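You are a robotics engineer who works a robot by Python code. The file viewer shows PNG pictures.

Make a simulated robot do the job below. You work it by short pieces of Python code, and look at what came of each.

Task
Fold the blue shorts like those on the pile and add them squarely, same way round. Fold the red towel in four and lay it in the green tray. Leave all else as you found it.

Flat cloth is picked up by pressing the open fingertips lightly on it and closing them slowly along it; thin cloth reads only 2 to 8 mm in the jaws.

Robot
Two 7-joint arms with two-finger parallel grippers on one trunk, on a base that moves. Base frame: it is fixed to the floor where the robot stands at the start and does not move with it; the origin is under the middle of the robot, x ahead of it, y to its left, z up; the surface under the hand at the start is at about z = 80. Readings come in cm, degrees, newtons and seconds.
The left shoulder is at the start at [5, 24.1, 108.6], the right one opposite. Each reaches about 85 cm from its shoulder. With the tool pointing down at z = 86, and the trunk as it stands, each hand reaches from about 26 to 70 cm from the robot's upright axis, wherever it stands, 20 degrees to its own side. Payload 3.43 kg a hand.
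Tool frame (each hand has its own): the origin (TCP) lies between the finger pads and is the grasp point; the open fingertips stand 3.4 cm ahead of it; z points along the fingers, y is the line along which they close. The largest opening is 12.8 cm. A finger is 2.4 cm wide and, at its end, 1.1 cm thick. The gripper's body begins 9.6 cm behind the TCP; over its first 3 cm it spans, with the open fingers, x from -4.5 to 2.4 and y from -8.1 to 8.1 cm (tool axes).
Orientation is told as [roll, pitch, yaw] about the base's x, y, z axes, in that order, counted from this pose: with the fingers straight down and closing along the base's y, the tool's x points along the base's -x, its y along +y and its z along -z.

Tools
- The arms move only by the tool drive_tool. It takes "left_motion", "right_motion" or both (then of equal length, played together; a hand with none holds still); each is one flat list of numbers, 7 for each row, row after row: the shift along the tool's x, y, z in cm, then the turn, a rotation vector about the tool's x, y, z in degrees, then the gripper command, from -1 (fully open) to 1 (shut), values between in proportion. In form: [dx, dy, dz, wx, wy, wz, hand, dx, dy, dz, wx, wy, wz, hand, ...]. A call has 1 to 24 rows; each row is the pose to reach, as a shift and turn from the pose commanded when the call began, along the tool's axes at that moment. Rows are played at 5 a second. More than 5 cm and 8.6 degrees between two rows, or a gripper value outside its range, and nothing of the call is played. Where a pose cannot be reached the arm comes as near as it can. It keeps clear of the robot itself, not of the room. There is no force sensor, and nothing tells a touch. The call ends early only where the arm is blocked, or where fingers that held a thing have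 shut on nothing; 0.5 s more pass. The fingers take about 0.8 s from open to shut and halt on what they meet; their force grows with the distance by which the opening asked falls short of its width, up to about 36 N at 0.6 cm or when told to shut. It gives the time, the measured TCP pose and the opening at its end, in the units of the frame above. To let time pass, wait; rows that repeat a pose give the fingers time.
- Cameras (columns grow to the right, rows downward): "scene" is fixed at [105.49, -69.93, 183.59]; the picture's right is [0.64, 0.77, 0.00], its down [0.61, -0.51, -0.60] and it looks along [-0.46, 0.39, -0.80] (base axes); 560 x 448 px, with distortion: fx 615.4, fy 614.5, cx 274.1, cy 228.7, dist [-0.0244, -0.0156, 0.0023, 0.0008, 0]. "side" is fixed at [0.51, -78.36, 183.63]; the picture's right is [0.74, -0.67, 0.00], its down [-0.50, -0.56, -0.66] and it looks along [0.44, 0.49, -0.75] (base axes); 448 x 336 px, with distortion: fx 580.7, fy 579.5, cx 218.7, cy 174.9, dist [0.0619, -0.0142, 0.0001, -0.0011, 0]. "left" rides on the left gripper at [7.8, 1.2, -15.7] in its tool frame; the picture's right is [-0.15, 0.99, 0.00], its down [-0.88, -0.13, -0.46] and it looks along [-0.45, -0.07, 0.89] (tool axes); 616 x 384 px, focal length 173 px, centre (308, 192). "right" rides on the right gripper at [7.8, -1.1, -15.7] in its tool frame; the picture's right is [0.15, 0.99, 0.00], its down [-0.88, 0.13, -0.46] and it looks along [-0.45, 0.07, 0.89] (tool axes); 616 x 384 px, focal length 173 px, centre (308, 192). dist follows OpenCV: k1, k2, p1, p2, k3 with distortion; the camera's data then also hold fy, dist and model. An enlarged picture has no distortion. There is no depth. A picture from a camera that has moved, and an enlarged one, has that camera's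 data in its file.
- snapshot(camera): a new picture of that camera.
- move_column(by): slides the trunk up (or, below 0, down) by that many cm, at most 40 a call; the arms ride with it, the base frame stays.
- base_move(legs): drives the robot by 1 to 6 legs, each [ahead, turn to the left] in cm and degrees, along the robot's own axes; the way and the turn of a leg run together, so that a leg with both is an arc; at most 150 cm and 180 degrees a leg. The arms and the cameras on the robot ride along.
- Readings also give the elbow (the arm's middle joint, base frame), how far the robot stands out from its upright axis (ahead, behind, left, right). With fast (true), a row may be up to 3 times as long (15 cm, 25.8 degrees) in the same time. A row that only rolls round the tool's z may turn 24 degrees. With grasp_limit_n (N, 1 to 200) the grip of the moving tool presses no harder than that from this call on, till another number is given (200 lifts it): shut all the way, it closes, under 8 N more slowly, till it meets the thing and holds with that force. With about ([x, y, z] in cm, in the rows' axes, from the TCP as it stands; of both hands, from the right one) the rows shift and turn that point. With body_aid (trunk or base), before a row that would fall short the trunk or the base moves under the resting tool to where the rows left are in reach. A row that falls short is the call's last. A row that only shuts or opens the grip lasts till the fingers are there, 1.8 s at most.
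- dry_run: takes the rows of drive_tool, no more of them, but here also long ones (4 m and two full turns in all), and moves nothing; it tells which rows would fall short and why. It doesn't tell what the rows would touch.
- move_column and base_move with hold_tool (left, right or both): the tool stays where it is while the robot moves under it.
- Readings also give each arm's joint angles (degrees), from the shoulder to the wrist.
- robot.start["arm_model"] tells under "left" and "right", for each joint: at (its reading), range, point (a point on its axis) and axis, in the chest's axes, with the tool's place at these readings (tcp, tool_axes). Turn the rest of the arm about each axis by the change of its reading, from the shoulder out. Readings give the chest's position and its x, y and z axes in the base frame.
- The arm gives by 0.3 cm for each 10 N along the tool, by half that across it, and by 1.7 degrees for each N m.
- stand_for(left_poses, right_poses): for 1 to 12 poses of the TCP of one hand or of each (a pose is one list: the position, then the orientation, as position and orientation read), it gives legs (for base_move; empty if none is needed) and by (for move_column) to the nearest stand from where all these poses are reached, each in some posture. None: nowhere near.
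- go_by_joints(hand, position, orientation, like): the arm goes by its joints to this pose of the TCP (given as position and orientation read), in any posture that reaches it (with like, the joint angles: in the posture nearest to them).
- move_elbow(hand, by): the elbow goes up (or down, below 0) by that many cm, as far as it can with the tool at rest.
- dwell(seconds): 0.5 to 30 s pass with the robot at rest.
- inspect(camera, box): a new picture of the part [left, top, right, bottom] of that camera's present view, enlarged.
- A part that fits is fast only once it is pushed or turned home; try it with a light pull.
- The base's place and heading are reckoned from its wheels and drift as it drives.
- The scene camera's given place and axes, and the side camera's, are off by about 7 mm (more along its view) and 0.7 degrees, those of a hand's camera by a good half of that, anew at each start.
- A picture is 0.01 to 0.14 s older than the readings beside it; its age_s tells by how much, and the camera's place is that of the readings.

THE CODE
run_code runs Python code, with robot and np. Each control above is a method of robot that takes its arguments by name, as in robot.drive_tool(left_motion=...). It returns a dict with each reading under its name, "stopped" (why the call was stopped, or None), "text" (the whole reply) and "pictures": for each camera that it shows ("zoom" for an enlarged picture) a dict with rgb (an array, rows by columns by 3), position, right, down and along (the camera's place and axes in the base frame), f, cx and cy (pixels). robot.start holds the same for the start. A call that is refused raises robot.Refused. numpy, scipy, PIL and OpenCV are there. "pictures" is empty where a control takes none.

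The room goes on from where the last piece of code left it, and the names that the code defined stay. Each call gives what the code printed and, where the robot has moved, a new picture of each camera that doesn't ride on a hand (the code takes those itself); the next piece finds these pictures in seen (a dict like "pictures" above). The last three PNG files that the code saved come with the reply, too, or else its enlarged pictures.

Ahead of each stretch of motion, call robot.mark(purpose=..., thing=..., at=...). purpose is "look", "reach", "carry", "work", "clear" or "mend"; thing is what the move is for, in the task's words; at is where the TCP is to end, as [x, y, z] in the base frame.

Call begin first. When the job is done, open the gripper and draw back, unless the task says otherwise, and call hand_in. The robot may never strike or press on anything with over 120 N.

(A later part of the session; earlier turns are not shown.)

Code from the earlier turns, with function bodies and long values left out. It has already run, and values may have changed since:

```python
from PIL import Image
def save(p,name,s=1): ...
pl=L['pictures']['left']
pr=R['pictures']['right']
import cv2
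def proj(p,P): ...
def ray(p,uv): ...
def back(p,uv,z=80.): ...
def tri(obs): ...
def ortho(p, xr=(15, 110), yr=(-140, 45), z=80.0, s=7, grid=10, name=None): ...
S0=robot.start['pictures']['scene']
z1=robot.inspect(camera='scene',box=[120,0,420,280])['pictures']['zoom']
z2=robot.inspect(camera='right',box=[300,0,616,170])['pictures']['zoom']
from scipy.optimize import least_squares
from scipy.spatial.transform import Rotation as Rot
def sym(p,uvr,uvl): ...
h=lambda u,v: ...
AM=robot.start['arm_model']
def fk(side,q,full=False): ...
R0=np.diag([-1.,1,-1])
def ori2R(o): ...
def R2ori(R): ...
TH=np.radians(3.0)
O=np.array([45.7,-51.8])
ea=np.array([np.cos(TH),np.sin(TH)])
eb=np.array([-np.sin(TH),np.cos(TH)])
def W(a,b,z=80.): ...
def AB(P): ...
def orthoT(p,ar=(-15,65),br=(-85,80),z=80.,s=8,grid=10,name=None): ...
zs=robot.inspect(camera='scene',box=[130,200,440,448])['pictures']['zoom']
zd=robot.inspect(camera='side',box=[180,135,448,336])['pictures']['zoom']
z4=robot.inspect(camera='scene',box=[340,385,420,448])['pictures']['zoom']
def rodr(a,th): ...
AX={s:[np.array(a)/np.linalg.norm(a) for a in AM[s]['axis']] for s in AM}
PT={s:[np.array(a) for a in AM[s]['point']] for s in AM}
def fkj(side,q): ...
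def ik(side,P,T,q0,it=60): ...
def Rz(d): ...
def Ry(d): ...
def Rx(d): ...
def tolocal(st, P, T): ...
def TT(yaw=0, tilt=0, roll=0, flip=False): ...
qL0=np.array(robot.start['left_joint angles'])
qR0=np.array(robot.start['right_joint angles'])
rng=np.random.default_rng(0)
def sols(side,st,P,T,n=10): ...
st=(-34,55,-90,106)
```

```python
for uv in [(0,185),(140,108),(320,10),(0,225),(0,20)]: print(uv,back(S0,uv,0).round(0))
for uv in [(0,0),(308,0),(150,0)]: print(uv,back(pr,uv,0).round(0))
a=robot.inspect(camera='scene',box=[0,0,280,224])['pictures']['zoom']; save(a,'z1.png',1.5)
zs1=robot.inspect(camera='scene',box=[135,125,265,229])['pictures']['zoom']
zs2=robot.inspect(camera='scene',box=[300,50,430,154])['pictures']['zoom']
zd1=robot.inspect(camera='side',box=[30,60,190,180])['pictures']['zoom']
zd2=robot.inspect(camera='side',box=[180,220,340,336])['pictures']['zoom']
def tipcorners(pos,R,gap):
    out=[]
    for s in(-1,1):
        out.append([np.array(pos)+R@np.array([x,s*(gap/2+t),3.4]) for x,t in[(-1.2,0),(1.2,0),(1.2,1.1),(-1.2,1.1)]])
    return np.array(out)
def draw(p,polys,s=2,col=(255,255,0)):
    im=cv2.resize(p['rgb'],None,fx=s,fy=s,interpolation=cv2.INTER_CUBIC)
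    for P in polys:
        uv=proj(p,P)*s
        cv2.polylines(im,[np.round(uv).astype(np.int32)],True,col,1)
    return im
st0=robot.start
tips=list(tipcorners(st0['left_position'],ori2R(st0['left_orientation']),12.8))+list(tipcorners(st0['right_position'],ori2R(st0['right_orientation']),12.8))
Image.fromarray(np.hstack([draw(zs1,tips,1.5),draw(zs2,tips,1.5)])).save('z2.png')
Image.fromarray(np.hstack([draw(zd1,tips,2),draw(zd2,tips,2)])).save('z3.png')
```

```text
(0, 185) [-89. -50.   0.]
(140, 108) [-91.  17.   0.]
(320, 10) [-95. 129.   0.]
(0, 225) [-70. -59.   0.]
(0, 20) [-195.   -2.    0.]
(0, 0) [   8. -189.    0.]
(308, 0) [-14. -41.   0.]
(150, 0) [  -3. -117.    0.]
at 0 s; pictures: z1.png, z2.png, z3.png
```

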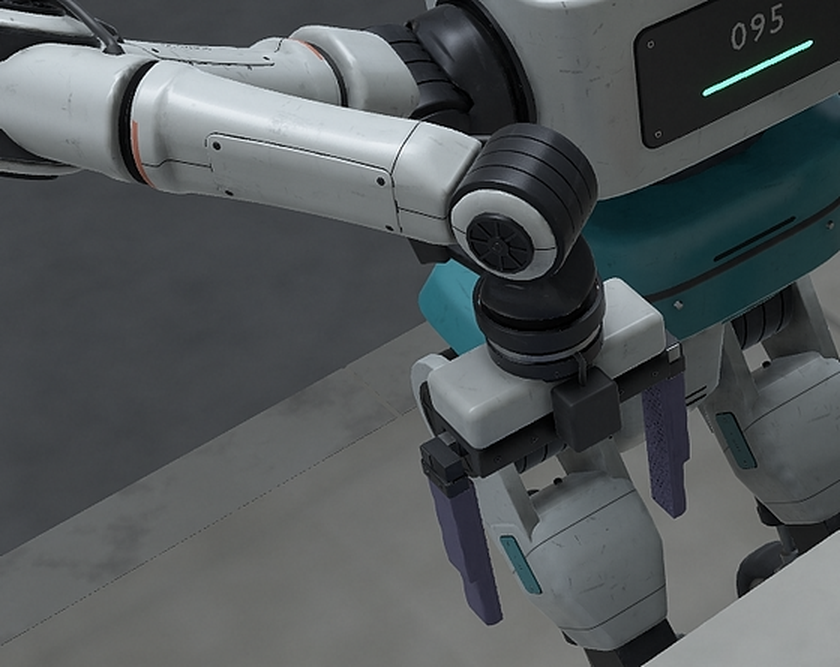

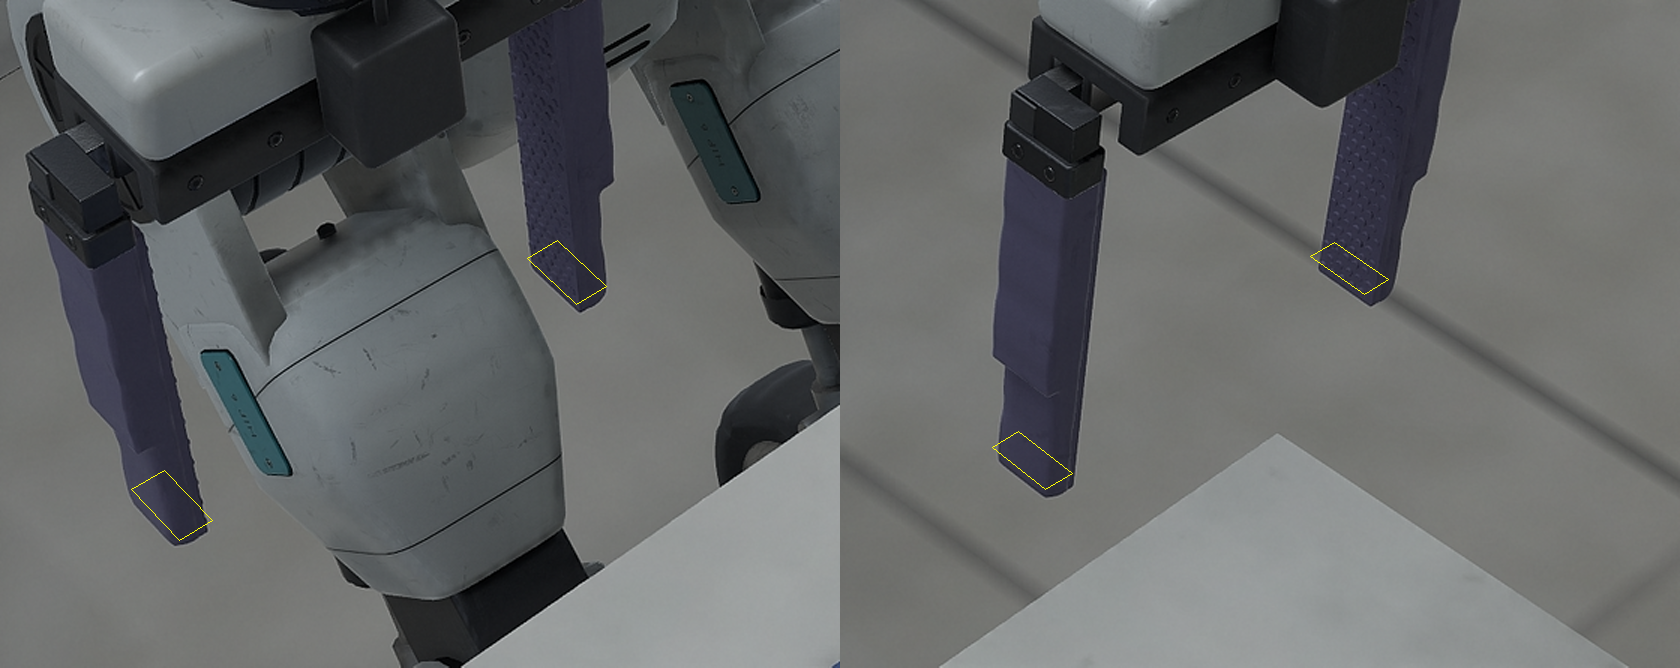

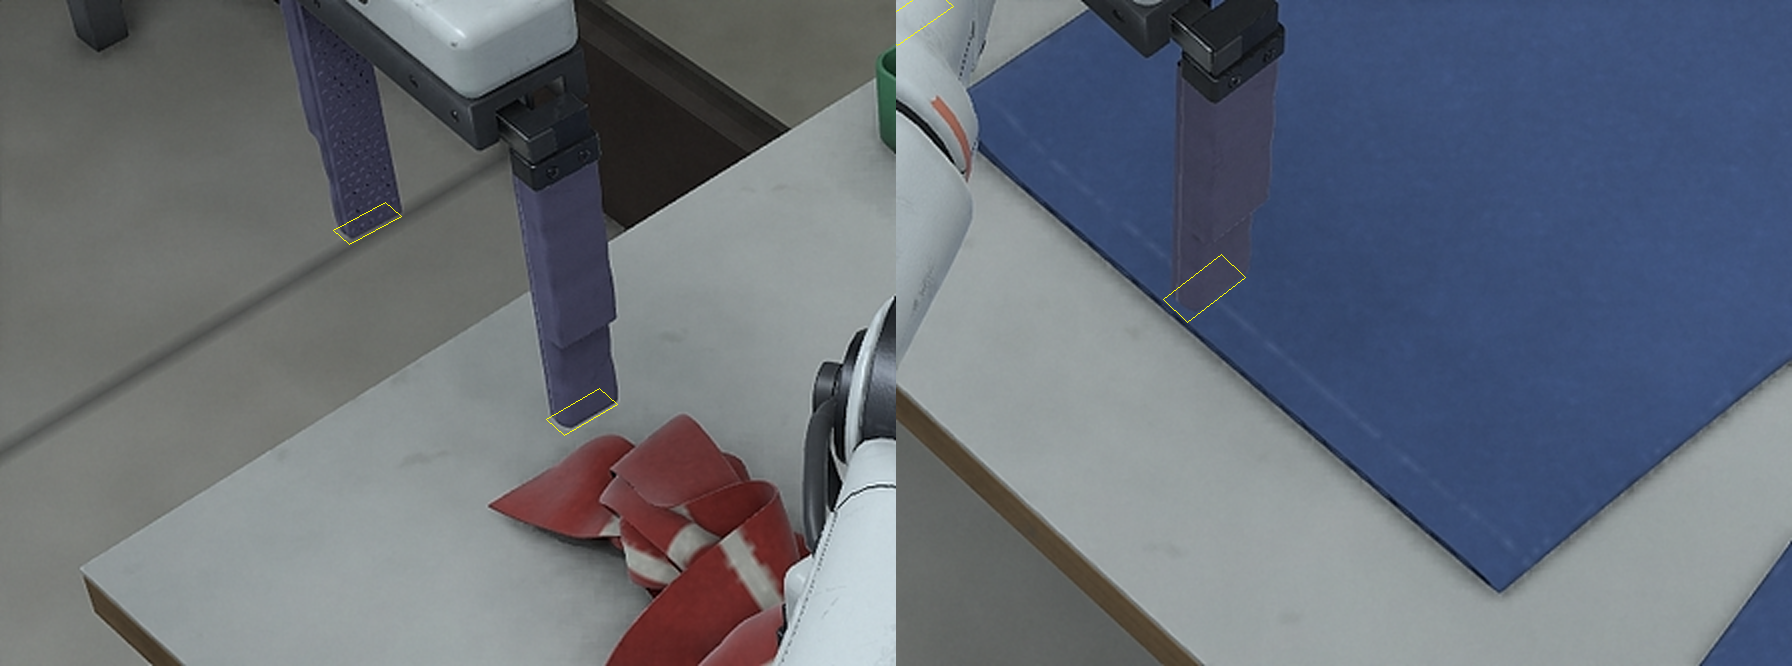

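```python
def chain(side,seq,q0,verbose=True):
    q=np.array(q0,float); rg=np.array(AM[side]['range']); prev=None
    for st,P,T in seq:
        p,t=tolocal(st,P,T)
        if prev is None: prev=fk(side,q)
        rv=Rot.from_matrix(prev[1].T@t).as_rotvec()
        for s in np.linspace(0,1,8)[1:]:
            q,e,pts=ik(side,prev[0]+(p-prev[0])*s,prev[1]@Rot.from_rotvec(rv*s).as_matrix(),q)
        prev=(p,t)
        if verbose: print(side,st[2],np.round(P,0),'loc',p.round(0),'err %.1f'%e,q.round(0),'elb',pts[3].round(0),'wr',pts[5].round(0),'d %.1f'%np.linalg.norm(pts[5]-pts[1]))
    return q
for a0,b0,t1,t2 in [(-30,2,23,-30)]:
    s1=(a0,b0,t1,108.6); s2=(a0,b0,t2,108.6)
    chain('right',[(s1,(3,29,95),TT()),(s1,(3,29,83.4),TT()),(s1,(9,9,95),TT(roll=30)),((a0,b0,0,108.6),(9,9,95),TT(roll=30)),(s2,(9,9,95),TT(roll=30)),(s2,(4,0,104),TT(roll=30)),(s2,(3,-28,84),TT(roll=30))],qR0)
    chain('left',[(s1,(0,50,104),TT(yaw=90)),(s1,(5,58,104),TT(yaw=53,tilt=20,flip=True)),(s2,(45,18,92),TT(0,30,flip=True)),(s2,(45,18,83.5),TT(0,30,flip=True)),(s2,(45,0,96),TT(0,40,flip=True)),(s2,(45,-17,84),TT(0,42,flip=True))],qL0)
    chain('left',[(s1,(5,58,104),TT(yaw=53,tilt=20)),(s2,(45,18,92),TT(0,30)),(s2,(45,18,83.5),TT(0,30)),(s2,(45,0,96),TT(0,40)),(s2,(45,-17,84),TT(0,42))],qL0)
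```

```text
right 23 [ 3 29 95] loc [ 41.  12. -14.] err 19.8 [-64. 144.  94. 119. -80.  65. -69.] elb [ 29. -41.  12.] wr [ 33. -11.  16.] d 34.6
right 23 [ 3. 29. 83.] loc [ 41.  12. -25.] err 18.9 [-64. 144.  68. 122. -84.  43. -70.] elb [ 29. -41.  11.] wr [ 36. -12.   3.] d 33.0
right 23 [ 9  9 95] loc [ 39.  -9. -14.] err 0.0 [-62. 127.  73. 128. -76.  55. -83.] elb [ 23. -48.   9.] wr [ 34. -20.   7.] d 30.1
right 0 [ 9  9 95] loc [ 39.   7. -14.] err 16.3 [-64. 145.  97. 116. -80.  64. -83.] elb [ 29. -40.  12.] wr [ 33. -11.  18.] d 35.7
right -30 [ 9  9 95] loc [ 30.  26. -14.] err 62.4 [ -64.  141.  142.  128. -112.   77.  -80.] elb [ 27. -43.  12.] wr [ 15. -20.  29.] d 30.6
right -30 [  4   0 104] loc [30. 15. -5.] err 15.1 [ -64.  145.   97.  115.  -58.   52. -116.] elb [ 29. -40.  12.] wr [ 33. -11.  18.] d 36.0
right -30 [  3 -28  84] loc [ 44.  -9. -25.] err 2.4 [ -64.  145.   50.  102.  -43.   51. -168.] elb [ 29. -41.  10.] wr [ 46. -20.  -3.] d 41.7
left 23 [  0  50 104] loc [46. 32. -5.] err 0.0 [ 125.   53. -104.   89.  -70.  104.  -77.] elb [22. 48. 11.] wr [46. 32. 19.] d 46.3
left 23 [  5  58 104] loc [54. 38. -5.] err 0.0 [ 130.   53. -115.   88.  -85.   89.   60.] elb [21. 48. 12.] wr [47. 34. 18.] d 46.7
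left -30 [45 18 92] loc [ 57.  51. -17.] err 0.0 [ 119.   67. -122.   87. -102.   66.   52.] elb [17. 52.  6.] wr [47. 45.  4.] d 47.0
left -30 [45. 18. 84.] loc [ 57.  51. -25.] err 0.0 [ 110.   66. -126.   87. -107.   55.   59.] elb [19. 52.  4.] wr [47. 45. -5.] d 47.1
left -30 [45  0 96] loc [ 66.  36. -13.] err 0.0 [ 115.   42. -120.   83. -109.   67.   76.] elb [27. 44.  9.] wr [53. 28.  5.] d 48.3
left -30 [ 45 -17  84] loc [ 74.  21. -25.] err 0.0 [  94.   10. -119.   48. -112.   60.   83.] elb [36. 28.  1.] wr [61. 13. -7.] d 57.3
left 23 [  5  58 104] loc [54. 38. -5.] err 0.0 [ 122.   55. -103.   88.  -90.   94. -119.] elb [22. 48. 10.] wr [47. 34. 18.] d 46.6
left -30 [45 18 92] loc [ 57.  51. -17.] err 0.0 [ 110.   69. -110.   87. -106.   70. -129.] elb [17. 52.  4.] wr [47. 45.  4.] d 47.0
left -30 [45. 18. 84.] loc [ 57.  51. -25.] err 0.0 [ 101.   68. -114.   87. -110.   58. -123.] elb [18. 52.  2.] wr [47. 45. -5.] d 47.1
left -30 [45  0 96] loc [ 66.  36. -13.] err 0.0 [ 109.   44. -109.   83. -114.   72. -106.] elb [28. 44.  7.] wr [53. 28.  5.] d 48.3
left -30 [ 45 -17  84] loc [ 74.  21. -25.] err 0.0 [  91.   11. -110.   48. -119.   63.  -99.] elb [36. 28. -0.] wr [61. 13. -7.] d 57.3
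at 0 s; pictures: none, as the robot has not moved
```

```python
s1=(-30,2,23,108.6); s2=(-30,2,-30,108.6)
for fl in (False,True):
    d,o=sols('right',s1,(3,29,90),TT(flip=fl),30); print(fl,d)
    for x in o: print('   ',*x)
d,o=sols('right',s2,(9,9,95),TT(roll=30),30); print(d)
for x in o: print('   ',*x)
```

```text
False 51.2
    [ 116.  -12. -112.   74.  124.  -73.   99.] [ 32. -16.  13.] [41. 12.  5.]
    [ 91.  -9. -82.  74. -91.  98. -74.] [ 35. -17.   1.] [41. 12.  5.]
    [ 113.  -11. -108.   74.  -61.   76.  -79.] [ 33. -16.  11.] [41. 12.  5.]
    [ 110.  -10. -105.   74.  115.  -79.  102.] [ 33. -17.  10.] [41. 12.  5.]
    [ 109.  -10. -103.   74.  113.  -80.  102.] [ 34. -17.   9.] [41. 12.  5.]
    [  83.  -11.  -72.   74. -102.  106.  -75.] [ 35. -16.  -3.] [41. 12.  5.]
    [ 94.  -9. -85.  74.  93. -95. 106.] [ 35. -17.   2.] [41. 12.  5.]
    [ 121.  -14. -118.   74.  -49.   69.  -84.] [ 31. -15.  14.] [41. 12.  5.]
    [  82.  -11.  -71.   74.   76. -108.  105.] [ 35. -16.  -4.] [41. 12.  5.]
    [ 109.  -10. -103.   74.  113.  -80.  102.] [ 34. -17.   9.] [41. 12.  5.]
    [ 99.  -9. -92.  74. -80.  90. -75.] [ 35. -18.   5.] [41. 12.  5.]
    [  85.  -10.  -74.   74.   80. -104.  105.] [ 35. -17.  -2.] [41. 12.  5.]
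True 51.2
    [ 120.  -14. -116.   74.  -50.   70.   96.] [ 31. -15.  14.] [41. 12.  5.]
    [103.  -9. -96.  74. -76.  86. 105.] [ 35. -17.   6.] [41. 12.  5.]
    [ 117.  -13. -114.   74.  126.  -72.  -82.] [ 32. -16.  13.] [41. 12.  5.]
    [  80.  -12.  -68.   74. -107.  110.  104.] [ 35. -16.  -5.] [41. 12.  5.]
    [  81.  -11.  -70.   74.   75. -108.  -75.] [ 35. -16.  -4.] [41. 12.  5.]
    [100.  -9. -93.  74. 101. -89. -75.] [ 35. -18.   5.] [41. 12.  5.]
    [103.  -9. -95.  74. -76.  86. 105.] [ 35. -17.   6.] [41. 12.  5.]
    [  83.  -11.  -71.   74. -103.  107.  105.] [ 35. -16.  -3.] [41. 12.  5.]
    [ 94.  -9. -86.  74.  93. -95. -74.] [ 35. -17.   2.] [41. 12.  5.]
50.8
    [ 110.  -15.  -98.   75.  -50.   59. -129.] [ 33. -14.  10.] [36. 15.  7.]
    [ 102.  -14.  -89.   75.  -62.   65. -124.] [ 34. -15.   6.] [36. 15.  7.]
    [ 75. -21. -62.  75.  82. -92.  61.] [ 33. -11.  -6.] [36. 15.  7.]
    [ 92. -15. -79.  75. 105. -74.  60.] [ 34. -14.   2.] [36. 15.  7.]
    [ 75. -21. -61.  75.  81. -92.  61.] [ 33. -11.  -6.] [36. 15.  7.]
    [ 75. -21. -61.  75.  81. -92.  61.] [ 33. -11.  -6.] [36. 15.  7.]
    [  75.  -21.  -61.   75.  -99.   92. -119.] [ 33. -11.  -6.] [36. 15.  7.]
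    [ 75. -21. -61.  75.  81. -92.  61.] [ 33. -11.  -6.] [36. 15.  7.]
    [ 76. -21. -62.  75.  82. -91.  61.] [ 33. -12.  -6.] [36. 15.  7.]
    [  95.  -15.  -82.   75.  -72.   72. -121.] [ 34. -14.   3.] [36. 15.  7.]
    [  88.  -16.  -75.   75.  -81.   78. -119.] [ 34. -14.  -0.] [36. 15.  7.]
    [ 75. -21. -61.  75.  81. -92.  61.] [ 33. -11.  -6.] [36. 15.  7.]
at 0 s; pictures: none, as the robot has not moved
```

```python
from scipy.interpolate import PchipInterpolator
RT=Rz(3.0)
def WP(a,b,z): return W(a,b,z)
def WR(T): return RT@T
last=robot.start
cmd={}
def sync(r,sides=('left','right')):
    for s in sides:
        g=cmd[s][2] if s in cmd else 12.8
        cmd[s]=(np.array(r[s+'_position'],float),ori2R(r[s+'_orientation']),g)
sync(last)
def stand(r=None):
    r=r or last; x,y,hd=r['robot x, y, heading']; ab=AB([x,y,0]); return (ab[0],ab[1],hd-3.0,r['chest position'][2])
def show(r):
    global last; last=r
    print('t',r['time'],'stopped',r['stopped'],'stand',np.round(stand(r),1))
    for s in('left','right'):
        print(' ',s,'ab',AB(r[s+'_position']).round(2),'ori',r[s+'_orientation'],'gap',r[s+'_finger_gap'],'q',r[s+'_joint angles'],'err',(np.array(r[s+'_position'])-cmd[s][0]).round(2))
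def traj(side,keys):
    # keys: (rows, pos, R, gap) in the base frame; None keeps the value before
    P0,Rm0,g0=cmd[side]; ts=[0];Ps=[P0];Rs=[Rm0];gs=[g0]
    for n,P,Rm,g in keys:
        ts.append(ts[-1]+n);Ps.append(Ps[-1] if P is None else np.array(P,float));Rs.append(Rs[-1] if Rm is None else Rm);gs.append(gs[-1] if g is None else g)
    t=np.arange(1,ts[-1]+1)
    P=PchipInterpolator(ts,np.array(Ps))(t); G=np.interp(t,ts,gs); out=[]
    for i,ti in enumerate(t):
        k=np.searchsorted(ts,ti)-1; s=(ti-ts[k])/(ts[k+1]-ts[k])
        rv=Rot.from_matrix(Rs[k].T@Rs[k+1]).as_rotvec()
        out.append((P[i],Rs[k]@Rot.from_rotvec(rv*s).as_matrix(),G[i]))
    return out
def rows(side,tr):
    P0,Rm0,_=cmd[side]; out=[]
    for P,Rm,g in tr:
        out+=list(Rm0.T@(P-P0))+list(np.degrees(Rot.from_matrix(Rm0.T@Rm).as_rotvec()))+[float(np.clip(1-2*g/12.8,-1,1))]
    return [float(v) for v in out]
def steps(side,tr):
    seq=[cmd[side]]+tr
    return round(max(np.linalg.norm(b[0]-a[0]) for a,b in zip(seq,seq[1:])),1),round(max(np.degrees(Rot.from_matrix(a[1].T@b[1]).magnitude()) for a,b in zip(seq,seq[1:])),1)
def play(L=None,R=None,dry=False,**kw):
    tr={s:traj(s,k) for s,k in(('left',L),('right',R)) if k}
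    return playtr(tr,dry,**kw)
def playtr(tr,dry=False,**kw):
    n=max(len(v) for v in tr.values())
    for s in tr: tr[s]=tr[s]+[tr[s][-1]]*(n-len(tr[s]))
    print('rows',n,{s:steps(s,tr[s]) for s in tr})
    args={s+'_motion':rows(s,tr[s]) for s in tr}
    if dry:
        r=robot.dry_run(**args); print(r['text']); return r
    r=robot.drive_tool(**args,**kw)
    for s in tr: cmd[s]=tr[s][-1]
    show(r)
    if r['stopped']: print(r['text']); sync(r,tuple(tr))
    return r
def snap(c): return robot.snapshot(camera=c)['pictures'][c]
def zoom(c,box): return robot.inspect(camera=c,box=[int(v) for v in box])['pictures']['zoom']
a0,b0,th0,_=stand(); print(a0,b0,th0)
Rr=(-30-a0)/(1+np.sin(np.radians(23))); db=Rr*np.cos(np.radians(23))
legs=[[0,-90-th0],[b0-2-db,0],[Rr*np.radians(113),113]]; print(legs)
robot.mark(purpose='reach',thing='blue shorts',at=list(W(3,29,83.4)))
r=robot.base_move(legs=[[float(a),float(b)] for a,b in legs]); sync(r); show(r); print(r['text'])
pr1=snap('right'); pl1=snap('left'); save(pr1,'r.png',2); orthoT(pr1,z=80,name='o1.png'); orthoT(pl1,z=80,name='o2.png')
```

```text
-42.97791122398595 54.28368398352476 -3.2
[[0, -86.8], [np.float64(43.69379192988896), 0], [np.float64(18.404220784489823), 113]]
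t 11.1 stopped None stand [-29.3   1.4  24.  108.6]
  left ab [  9.66  21.83 104.22] ori [0.0, 0.0, 27.1] gap 12.81 q [117.5, 14.2, -91.8, 82.7, -64.1, 98.1, -110.1] err [0. 0. 0.]
  right ab [ 19.22 -13.23 101.71] ori [0.0, 0.0, 27.1] gap 12.81 q [-19.4, 124.5, 33.1, 109.7, -56.5, 87.5, -145.2] err [0. 0. 0.]
time: 11.1
left_position: [54.2, -29.49, 104.22]
left_orientation: [0.0, 0.0, 27.1]
left_finger_gap: 12.81
left_joint angles: [117.5, 14.2, -91.8, 82.7, -64.1, 98.1, -110.1]
left_elbow: [31.3, -10.7, 122.7]
right_position: [65.59, -64.01, 101.71]
right_orientation: [0.0, 0.0, 27.1]
right_finger_gap: 12.81
right_joint angles: [-19.4, 124.5, 33.1, 109.7, -56.5, 87.5, -145.2]
right_elbow: [49.9, -89.7, 125.5]
trunk travel left (down, up): [-25.8, 14.3]
robot x, y, heading: [16.4, -51.92, 27.0]
stands out: [48.0, 28.0, 36.0, 56.0]
chest position: [16.25, -51.84, 108.65]
chest axes: [[0.89, 0.456, 0.0001], [-0.456, 0.89, 0.0001], [0.0, -0.0001, 1.0]]
cut short: leg 3
at 11 s; pictures: scene, side, r.png, o1.png, o2.png
```

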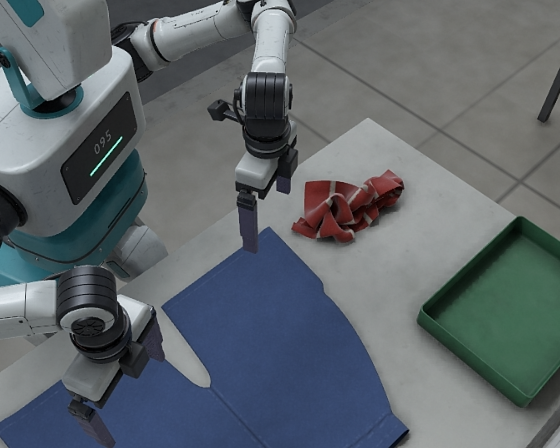

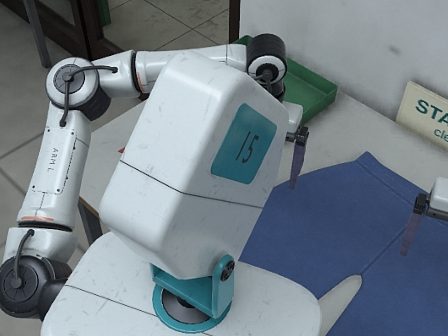

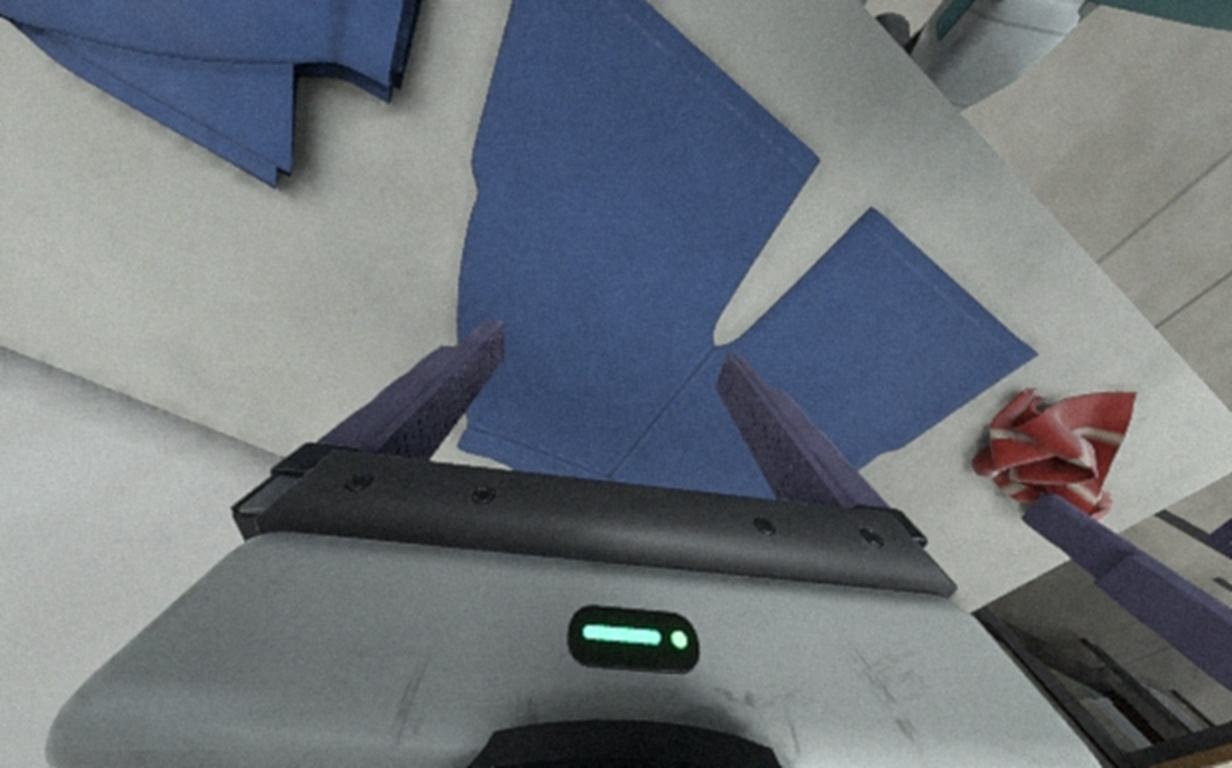

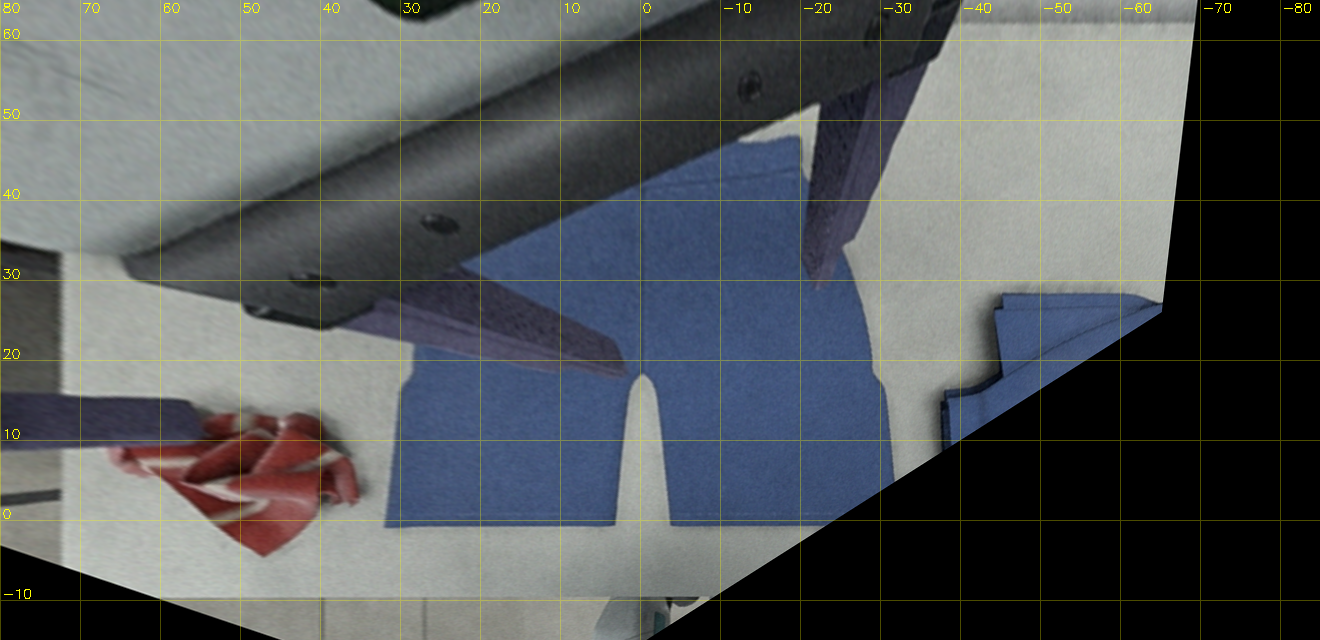

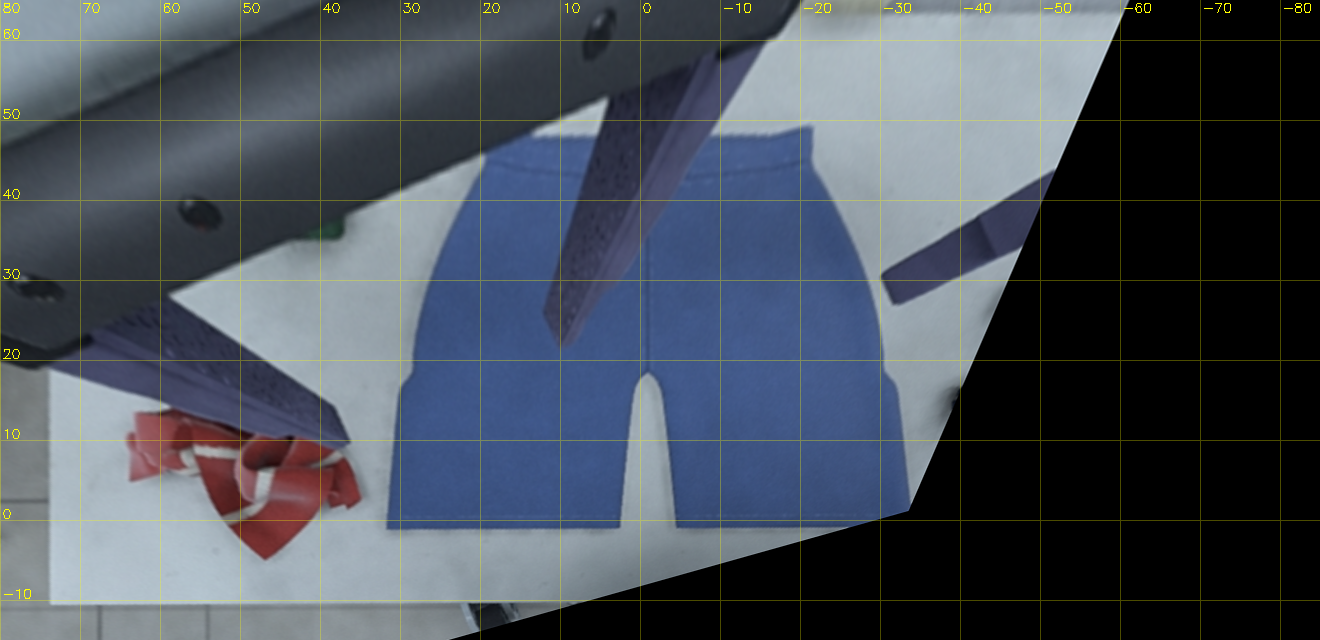

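```python
zp1=zoom('right',[0,0,220,137]); save(zp1,'z1.png',2)
zp2=zoom('right',[120,0,225,100]); save(zp2,'z2.png',2)
zz=zoom('scene',[0,140,220,330]); save(zz,'z3.png',1.5)
```

```text
at 11 s; pictures: z1.png, z2.png, z3.png
```

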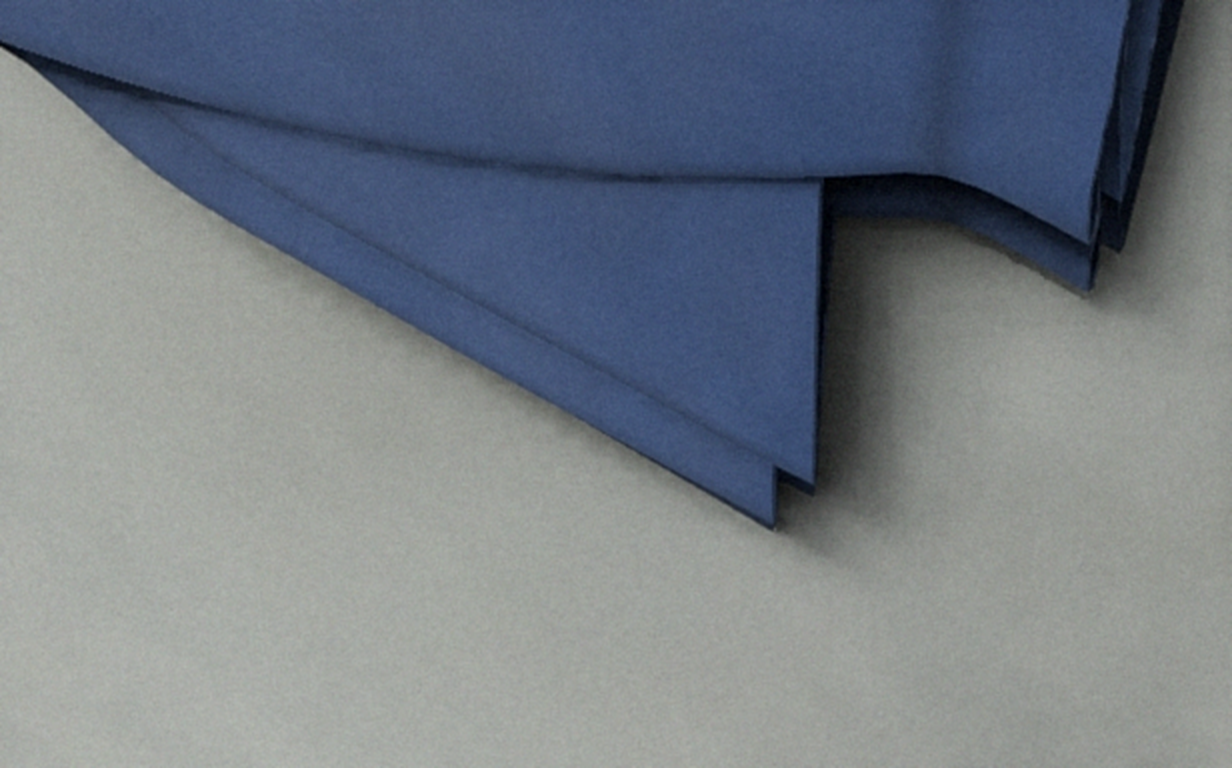

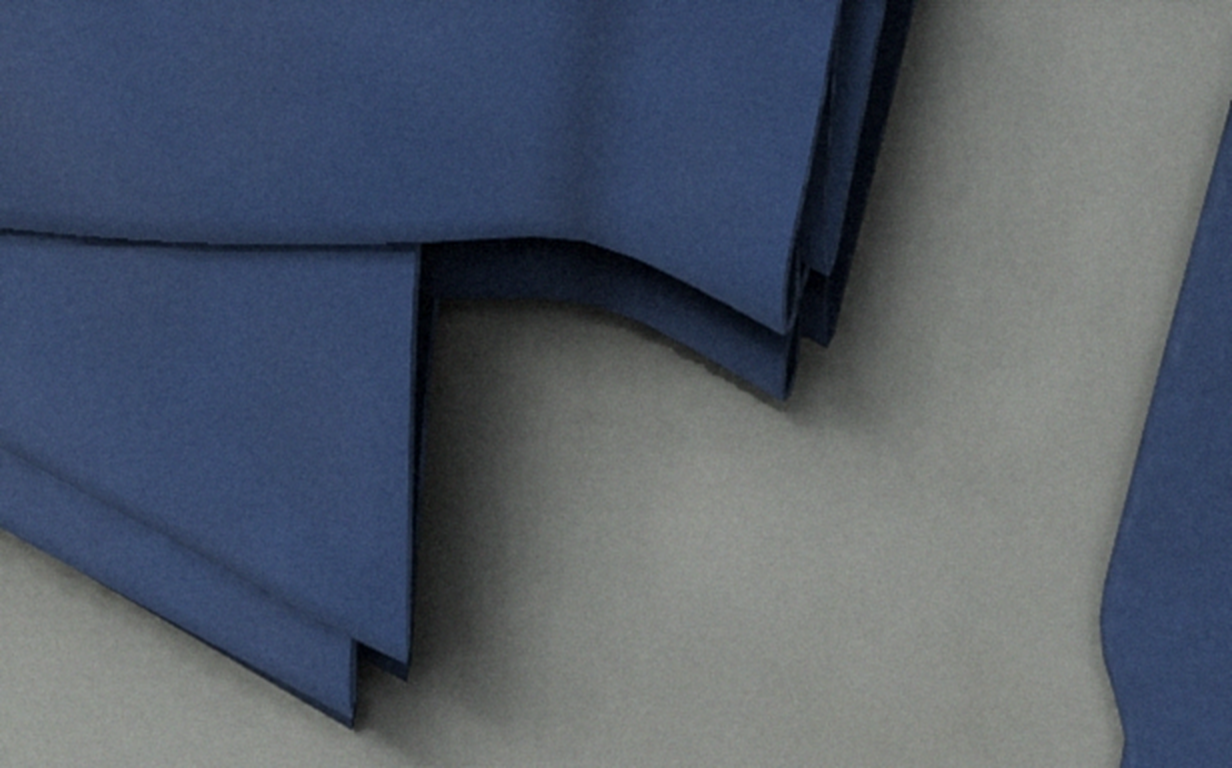

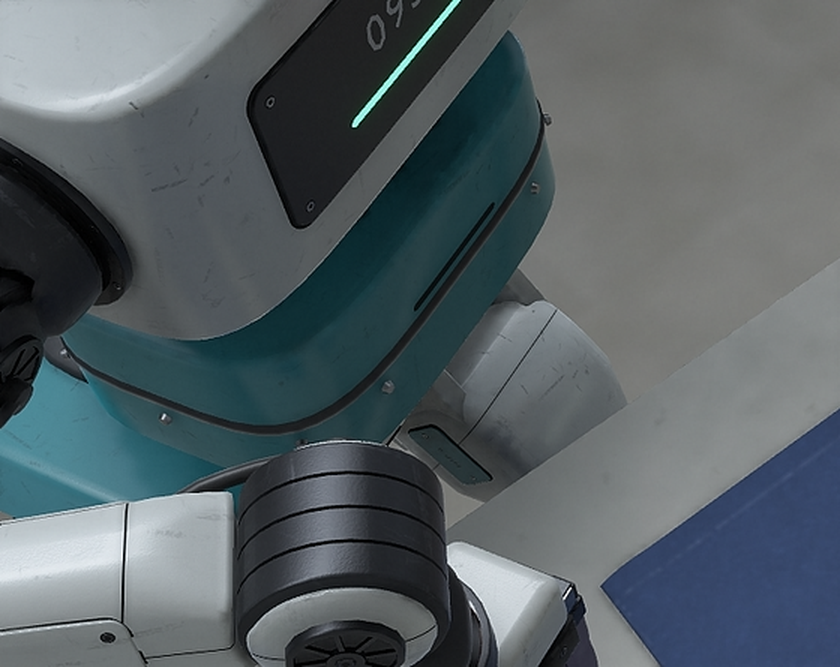

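```python
ims=[]
for c in('left','right'):
    row=[]
    tp=tipcorners(last[c+'_position'],ori2R(last[c+'_orientation']),12.81)
    p=snap(c)
    for t in tp:
        u,v=proj(p,t.mean(0)); z=zoom(c,[u-32,v-16,u+32,v+24]); 
        row.append(draw(z,[t],1)); print(c,z['f'],(proj(z,t)).round(1).tolist())
        globals()['zt_%s_%d'%(c,len(row))]=z
    ims.append(np.hstack(row))
Image.fromarray(np.vstack(ims)).save('z1.png')
```

```text
left 1662.9 [[383.1, 234.6], [329.8, 64.2], [243.9, 76.4], [301.3, 245.6]]
left 1662.9 [[264.7, 255.1], [263.7, 70.0], [357.9, 56.7], [354.0, 243.2]]
right 1662.9 [[358.5, 253.3], [358.6, 67.5], [263.8, 54.2], [268.7, 241.4]]
right 1662.9 [[246.3, 232.5], [299.4, 61.4], [385.9, 73.5], [328.6, 243.4]]
at 11 s; pictures: z1.png
```

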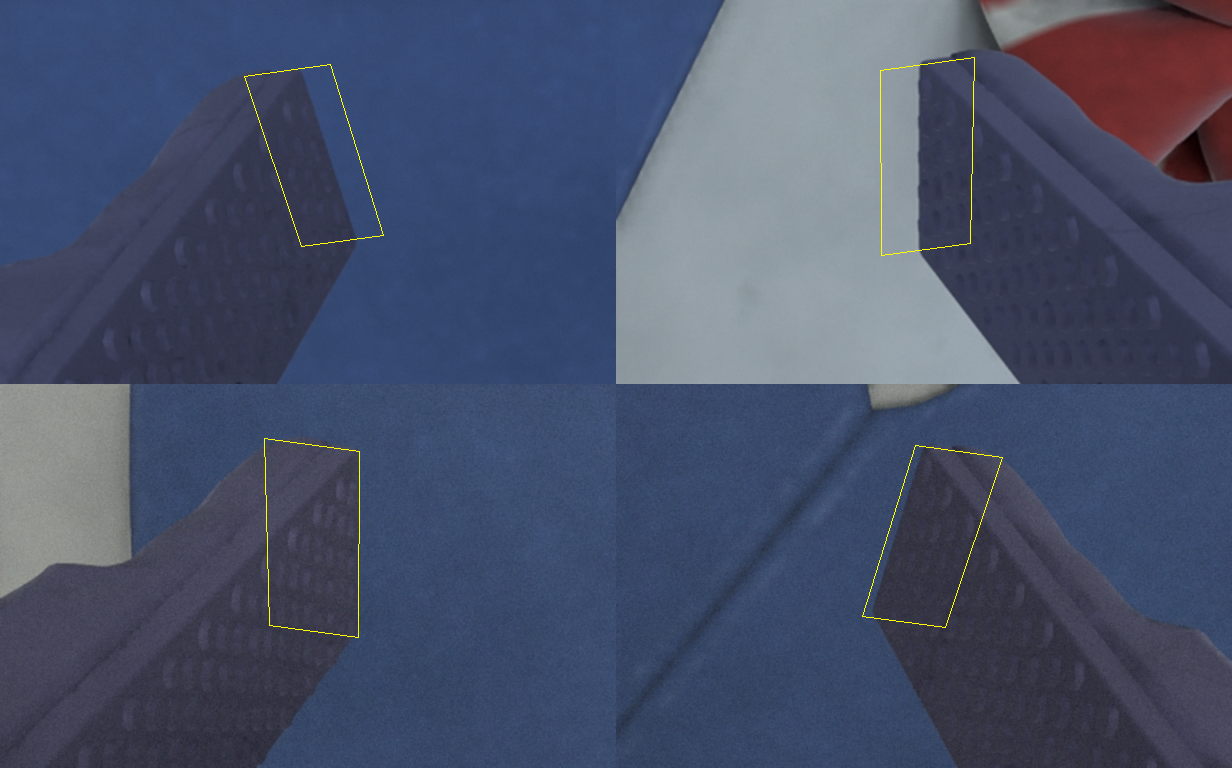

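```python
def bluemask(im):
    f=cv2.GaussianBlur(im.astype(np.float32),(0,0),1.0); return (f[...,2]-f[...,0])/(f.sum(2)+20)
def corner(p,a,b,da,db,r=3.0,z=80.2,thr=None):
    s=20; im=orthoT(p,(a-r,a+r),(b-r,b+r),z,s,0); f=cv2.GaussianBlur(im[...,0].astype(np.float32),(0,0),1.0)
    lo,hi=np.percentile(f,5),np.percentile(f,80); m=(f<(lo+hi)/2)
    n,lab,stt,_=cv2.connectedComponentsWithStats(m.astype(np.uint8)); k=1+np.argmax(stt[1:,4]); ii,jj=np.nonzero(lab==k)
    A=a+r-(ii+.5)/s; B=b+r-(jj+.5)/s
    # two edges: extreme a in each b column, extreme b in each a row
    i=np.argmax(A*da+B*db); a1,b1=A[i],B[i]
    e1=[(bb,(A[B==bb]*da).max()*da) for bb in np.unique(B) if .4<(b1-bb)*db<2]
    e2=[(aa,(B[A==aa]*db).max()*db) for aa in np.unique(A) if .4<(a1-aa)*da<2]
    c1=np.polyfit(*np.array(e1).T,1); c2=np.polyfit(*np.array(e2).T,1)
    aa=(c1[0]*c2[1]+c1[1])/(1-c1[0]*c2[0]); bb=np.polyval(c2,aa)
    return proj(p,W(aa,bb,z)),(round(aa,2),round(bb,2))
def zat(c,P,w=60):
    p=snap(c); u,v=proj(p,P); h=w*p['rgb'].shape[0]/p['rgb'].shape[1]; H,Wd=p['rgb'].shape[:2]
    u=np.clip(u,w/2,Wd-w/2); v=np.clip(v,h/2,H-h/2)
    return zoom(c,[u-w/2,v-h/2,u+w/2,v+h/2])
LM={'h1':(0,31.9,-1,1),'h2':(0,3.4,-1,-1),'h3':(0,-3.4,-1,1),'h4':(0,-31.8,-1,-1)}
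obs=[]
def add(cam,t,p,name,off=(0,0)):
    a,b,da,db=LM[name]
    try: uv,ab=corner(p,a+off[0],b+off[1],da,db); obs.append((cam,t,p,name,uv)); print(cam,t,name,ab)
    except Exception as e: print('fail',cam,t,name,e)
for n in('h1','h2','h3'):
    add('left',0,pl,n); 
    for c in('left','right'): add(c,1,zat(c,W(LM[n][0]-1,LM[n][1])),n,(-.9,-.4))
add('right',0,pr,'h3');add('right',0,pr,'h4')
add('scene',0,zs,'h1');add('scene',0,zs,'h2');add('scene',0,S0,'h3');add('side',0,zd,'h2')
obs+=[('scene',0,zs2,'tc',np.array([(1277-840)/1.5,434/1.5])),('side',0,zd1,'tc',np.array([80/2,569/2])),('left',0,pl,'tc',np.array([794/2,128/2])),('right',0,pr,'tc',np.array([1112/2,310/2]))]
obs+=[('scene',0,zs,'cr',proj(zs,W(19.15,0,80.3))),('side',0,zd,'cr',proj(zd,W(19.0,.5,80.3))),('left',1,pl1,'cr',proj(pl1,W(18.5,-.9,80))),('right',1,pr1,'cr',proj(pr1,W(18.3,-.25,80)))]
obs+=[('scene',0,zs,'w1',proj(zs,W(48.05,19.95,80.3))),('side',0,zd,'w1',proj(zd,W(49.25,20.6,80.3))),('left',1,pl1,'w2',proj(pl1,W(49.3,-21.5,80))),('right',1,pr1,'w2',proj(pr1,W(48.0,-20,80)))]
known=[]
for c,k,uvs in[('left',1,[(357,240),(302,69)]),('left',2,[(303,252),(304,63)]),('right',1,[(358,253),(358,67)]),('right',2,[(256,229),(307,64)])]:
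    t=tipcorners(last[c+'_position'],ori2R(last[c+'_orientation']),12.81)[k-1]
    for j in(0,1): known.append((c,globals()['zt_%s_%d'%(c,k)],t[j],np.array(uvs[j],float),.03))
for z,t,d in[(zs1,tips[2],(-1,8)),(zs1,tips[3],(2,10)),(zs2,tips[0],(3,10)),(zs2,tips[1],(6,11))]: known.append(('scene',z,t.mean(0),proj(z,t.mean(0))+np.array(d)/1.5,.12))
for z,t,d in[(zd1,tips[0],(1,-3)),(zd1,tips[1],(0,0)),(zd2,tips[2],(6,-3))]: known.append(('side',z,t.mean(0),proj(z,t.mean(0))+np.array(d)/2,.12))
CN=['scene','side','left','right']; names=sorted({o[3] for o in obs})
def corr(p,v):
    q=dict(p); M=np.array([p['right'],p['down'],p['along']]).T
    q['position']=p['position']+M@v[:3]; M2=M@Rot.from_rotvec(np.radians(v[3:6])).as_matrix()
    q['right'],q['down'],q['along']=M2.T; return q
C1=np.array([16.25,-51.84,0])
def res(x):
    cv={c:x[6*i:6*i+6] for i,c in enumerate(CN)}; d=x[24:27]; P={n:x[27+3*i:30+3*i] for i,n in enumerate(names)}; r=[]
    for c in CN:
        k=1 if c in('scene','side') else .6
        r+=list(cv[c]/np.array([.5,.5,1.1,.45,.45,.45])/k)
    r+=list(d/np.array([2,2,2]))
    for c,t,p,n,uv in obs:
        q=corr(p,cv[c]); X=P[n]
        if t==1: X=Rz(d[2])@(X-C1)+C1+np.r_[d[:2],0]
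        sc=np.linalg.norm(X-q['position'])/p['f']; r+=list((proj(q,X)-uv)*sc/(.1 if p['f']>400 else .2))
    for c,p,X,uv,sg in known:
        q=corr(p,cv[c]); sc=np.linalg.norm(X-q['position'])/p['f']; r+=list((proj(q,X)-uv)*sc/sg)
    for n in('h1','h2','h3','h4','cr'): r.append((P[n][2]-P['tc'][2]-.2)/.1)
    return np.array(r)
x0=np.r_[np.zeros(27),np.concatenate([back(*[(o[2],o[4]) for o in obs if o[3]==n][0]) for n in names])]
sol=least_squares(res,x0,loss='soft_l1'); x=sol.x
CAL={c:x[6*i:6*i+6] for i,c in enumerate(CN)}
for c in CN: print(c,CAL[c].round(2))
print('odo',x[24:27].round(2),'rms',np.sqrt(np.mean(sol.fun**2)).round(2),np.abs(sol.fun).max())
for i,n in enumerate(names):
    X=x[27+3*i:30+3*i]; print(n,'true',AB(X).round(2),'odo',AB(Rz(x[26])@(X-C1)+C1+np.r_[x[24:26],0]).round(2))
```

```text
left 0 h1 (np.float64(-0.41), np.float64(31.58))
left 1 h1 (np.float64(-1.18), np.float64(31.83))
right 1 h1 (np.float64(-0.98), np.float64(31.95))
left 0 h2 (np.float64(-0.26), np.float64(2.76))
left 1 h2 (np.float64(-0.96), np.float64(2.68))
right 1 h2 (np.float64(-0.64), np.float64(3.02))
left 0 h3 (np.float64(-0.3), np.float64(-4.31))
left 1 h3 (np.float64(1.19), np.float64(-0.83))
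right 1 h3 (np.float64(-0.64), np.float64(-3.77))
right 0 h3 (np.float64(-0.3), np.float64(-3.06))
right 0 h4 (np.float64(-0.09), np.float64(-31.8))
scene 0 h1 (np.float64(-0.13), np.float64(31.95))
scene 0 h2 (np.float64(0.11), np.float64(3.38))
scene 0 h3 (np.float64(0.04), np.float64(-3.46))
side 0 h2 (np.float64(0.16), np.float64(3.87))
scene [ 0.05  0.22  0.53  0.28 -0.05 -0.17]
side [-0.32 -0.1  -0.04 -0.14  0.13  0.19]
left [-0.01  0.03  1.22  0.38 -0.13  0.05]
right [-0.07 -0.04  0.17 -0.1   0.05  0.08]
odo [-0.29 -0.66  0.  ] rms 6.67 51.229260848232876
cr true [18.75  0.39 80.07] odo [18.43 -0.25 80.07]
h1 true [-0.41 32.18 80.41] odo [-0.73 31.54 80.41]
h2 true [-0.22  3.74 80.06] odo [-0.54  3.1  80.06]
h3 true [-0.19 -3.   80.01] odo [-0.51 -3.64 80.01]
h4 true [-6.000e-02 -3.171e+01  8.006e+01] odo [ -0.38 -32.35  80.06]
tc true [-9.17 73.18 79.86] odo [-9.49 72.54 79.86]
w1 true [47.75 19.8  81.52] odo [47.42 19.16 81.52]
w2 true [ 47.99 -19.31  80.36] odo [ 47.67 -19.95  80.36]
at 11 s; pictures: 047_zoom.png, 049_zoom.png, 051_zoom.png
```

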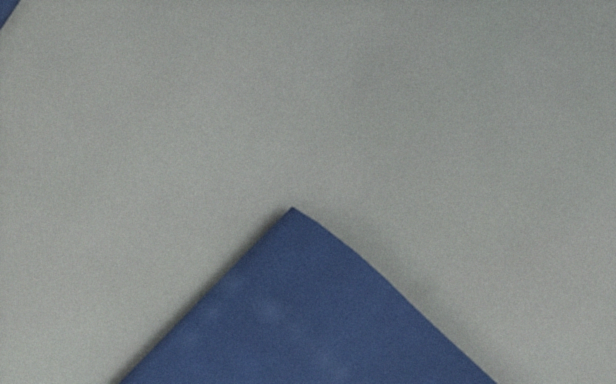

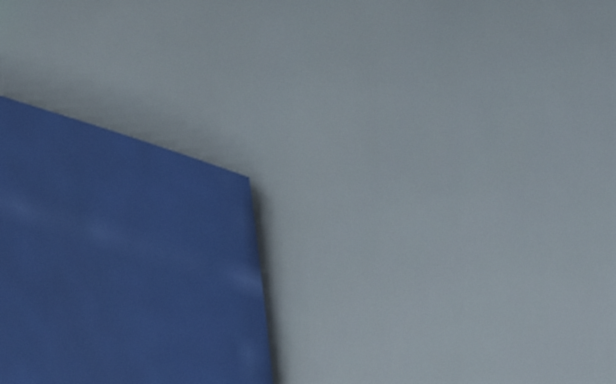

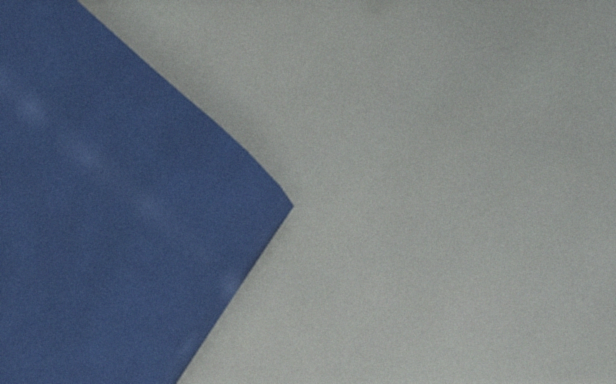

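```python
obs=[o for o in obs if not(o[0]=='left' and o[1]==1 and o[3]=='h3')]
sol=least_squares(res,x,loss='soft_l1'); x=sol.x
CAL={c:x[6*i:6*i+6] for i,c in enumerate(CN)}
for c in CN: print(c,CAL[c].round(2))
print('odo',x[24:27].round(2),'rms',np.sqrt(np.mean(sol.fun**2)).round(2),np.abs(sol.fun).max())
for i,n in enumerate(names):
    X=x[27+3*i:30+3*i]; print(n,'true',AB(X).round(2),'odo',AB(Rz(x[26])@(X-C1)+C1+np.r_[x[24:26],0]).round(2))
ODO=[x[24:27].copy(),C1.copy()]
def toodo(q):
    d,C=ODO; R=Rz(d[2]); q=dict(q); q['position']=R@(q['position']-C)+C+np.r_[d[:2],0]
    for k in('right','down','along'): q[k]=R@q[k]
    return q
def fix(c,p):
    q=corr(p,CAL[c]); return toodo(q) if c in('scene','side') else q
def snap(c): return fix(c,robot.snapshot(camera=c)['pictures'][c])
def zoom(c,box): return fix(c,robot.inspect(camera=c,box=[int(v) for v in box])['pictures']['zoom'])
# left hand waiting pose: what will be above the waist corner once the base has turned to -30
st1=stand(); st2=(st1[0],st1[1],-30,st1[3])
p,t=tolocal(st2,(42,20,94),TT(0,28,flip=True)); print(p)
Pw=Rz(st1[2])@p+np.array([st1[0],st1[1],st1[3]]); Tw=Rz(st1[2])@t; print(Pw,R2ori(WR(Tw)))
print(np.degrees(Rot.from_matrix(cmd['left'][1].T@WR(Tw)).as_rotvec()))
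```

```text
scene [ 0.06  0.11  0.53  0.22 -0.04 -0.22]
side [-0.37 -0.05  0.05 -0.11  0.15  0.15]
left [-0.01 -0.06  1.22  0.13 -0.12  0.09]
right [-0.05 -0.03  0.16 -0.07 -0.01  0.1 ]
odo [-0.34 -0.63 -0.11] rms 0.68 3.3546768731526124
cr true [18.81  0.44 80.07] odo [18.44 -0.27 80.07]
h1 true [-0.36 32.2  80.4 ] odo [-0.67 31.53 80.4 ]
h2 true [-0.14  3.79 80.05] odo [-0.51  3.12 80.05]
h3 true [-0.17 -3.07 80.06] odo [-0.55 -3.74 80.06]
h4 true [ -0.09 -31.79  80.07] odo [ -0.53 -32.46  80.07]
tc true [-9.13 73.14 79.87] odo [-9.36 72.49 79.87]
w1 true [47.78 19.85 81.54] odo [47.45 19.09 81.54]
w2 true [ 48.14 -19.2   80.4 ] odo [ 47.73 -19.97  80.4 ]
[ 52.42507926  51.7293505  -14.65      ]
[-2.41365503 69.9939219  94.        ] [   0.   28. -123.]
[-36.45614269   9.73430383 146.217602  ]
at 11 s; pictures: none, as the robot has not moved
```

```python
Pw[2]=96
robot.mark(purpose='reach',thing='blue shorts (left waist corner)',at=list(W(*Pw)))
r=play(L=[(7,W(5,46,103),WR(Rz(40)@Ry(-14)@R0),8),(8,W(*Pw),WR(Rz(st1[2]+30)@TT(0,28)),4.2)])
robot.mark(purpose='reach',thing='blue shorts (left hem corner)',at=list(W(2.5,28.8,83.3)))
r=robot.go_by_joints(hand='right',position=[float(v) for v in W(2.5,28,96)],orientation=[0,0,3.0],like=[105,-10,-98,74,-72,84,-76])
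sync(r,('right',)); show(r)
pr2=snap('right'); save(pr2,'r.png',2); orthoT(pr2,(-12,20),(12,45),80.2,25,2,'o1.png')
```

```text
rows 15 {'left': (np.float64(3.7), np.float64(3.0))}
t 14.7 stopped None stand [-29.3   1.4  24.  108.6]
  left ab [-2.42 69.99 95.97] ori [0.2, -28.1, 56.9] gap 4.21 q [114.6, 74.8, -105.1, 93.8, -104.2, 79.6, -131.1] err [-0.01 -0.   -0.03]
  right ab [ 19.23 -13.22 101.71] ori [0.0, 0.0, 27.1] gap 12.81 q [-19.4, 124.5, 33.2, 109.6, -56.5, 87.6, -145.2] err [0.01 0.01 0.  ]
t 19.5 stopped None stand [-29.3   1.4  24.  108.6]
  left ab [-2.42 69.98 96.  ] ori [0.2, -28.1, 56.9] gap 4.21 q [113.9, 74.8, -104.1, 93.9, -104.4, 79.9, -131.1] err [-0.01 -0.01  0.  ]
  right ab [ 2.51 28.02 96.03] ori [0.0, 0.1, 2.8] gap 12.81 q [110.1, -7.2, -93.0, 74.9, -69.3, 90.0, -74.1] err [0. 0. 0.]
at 19 s; pictures: scene, side, r.png, o1.png
```

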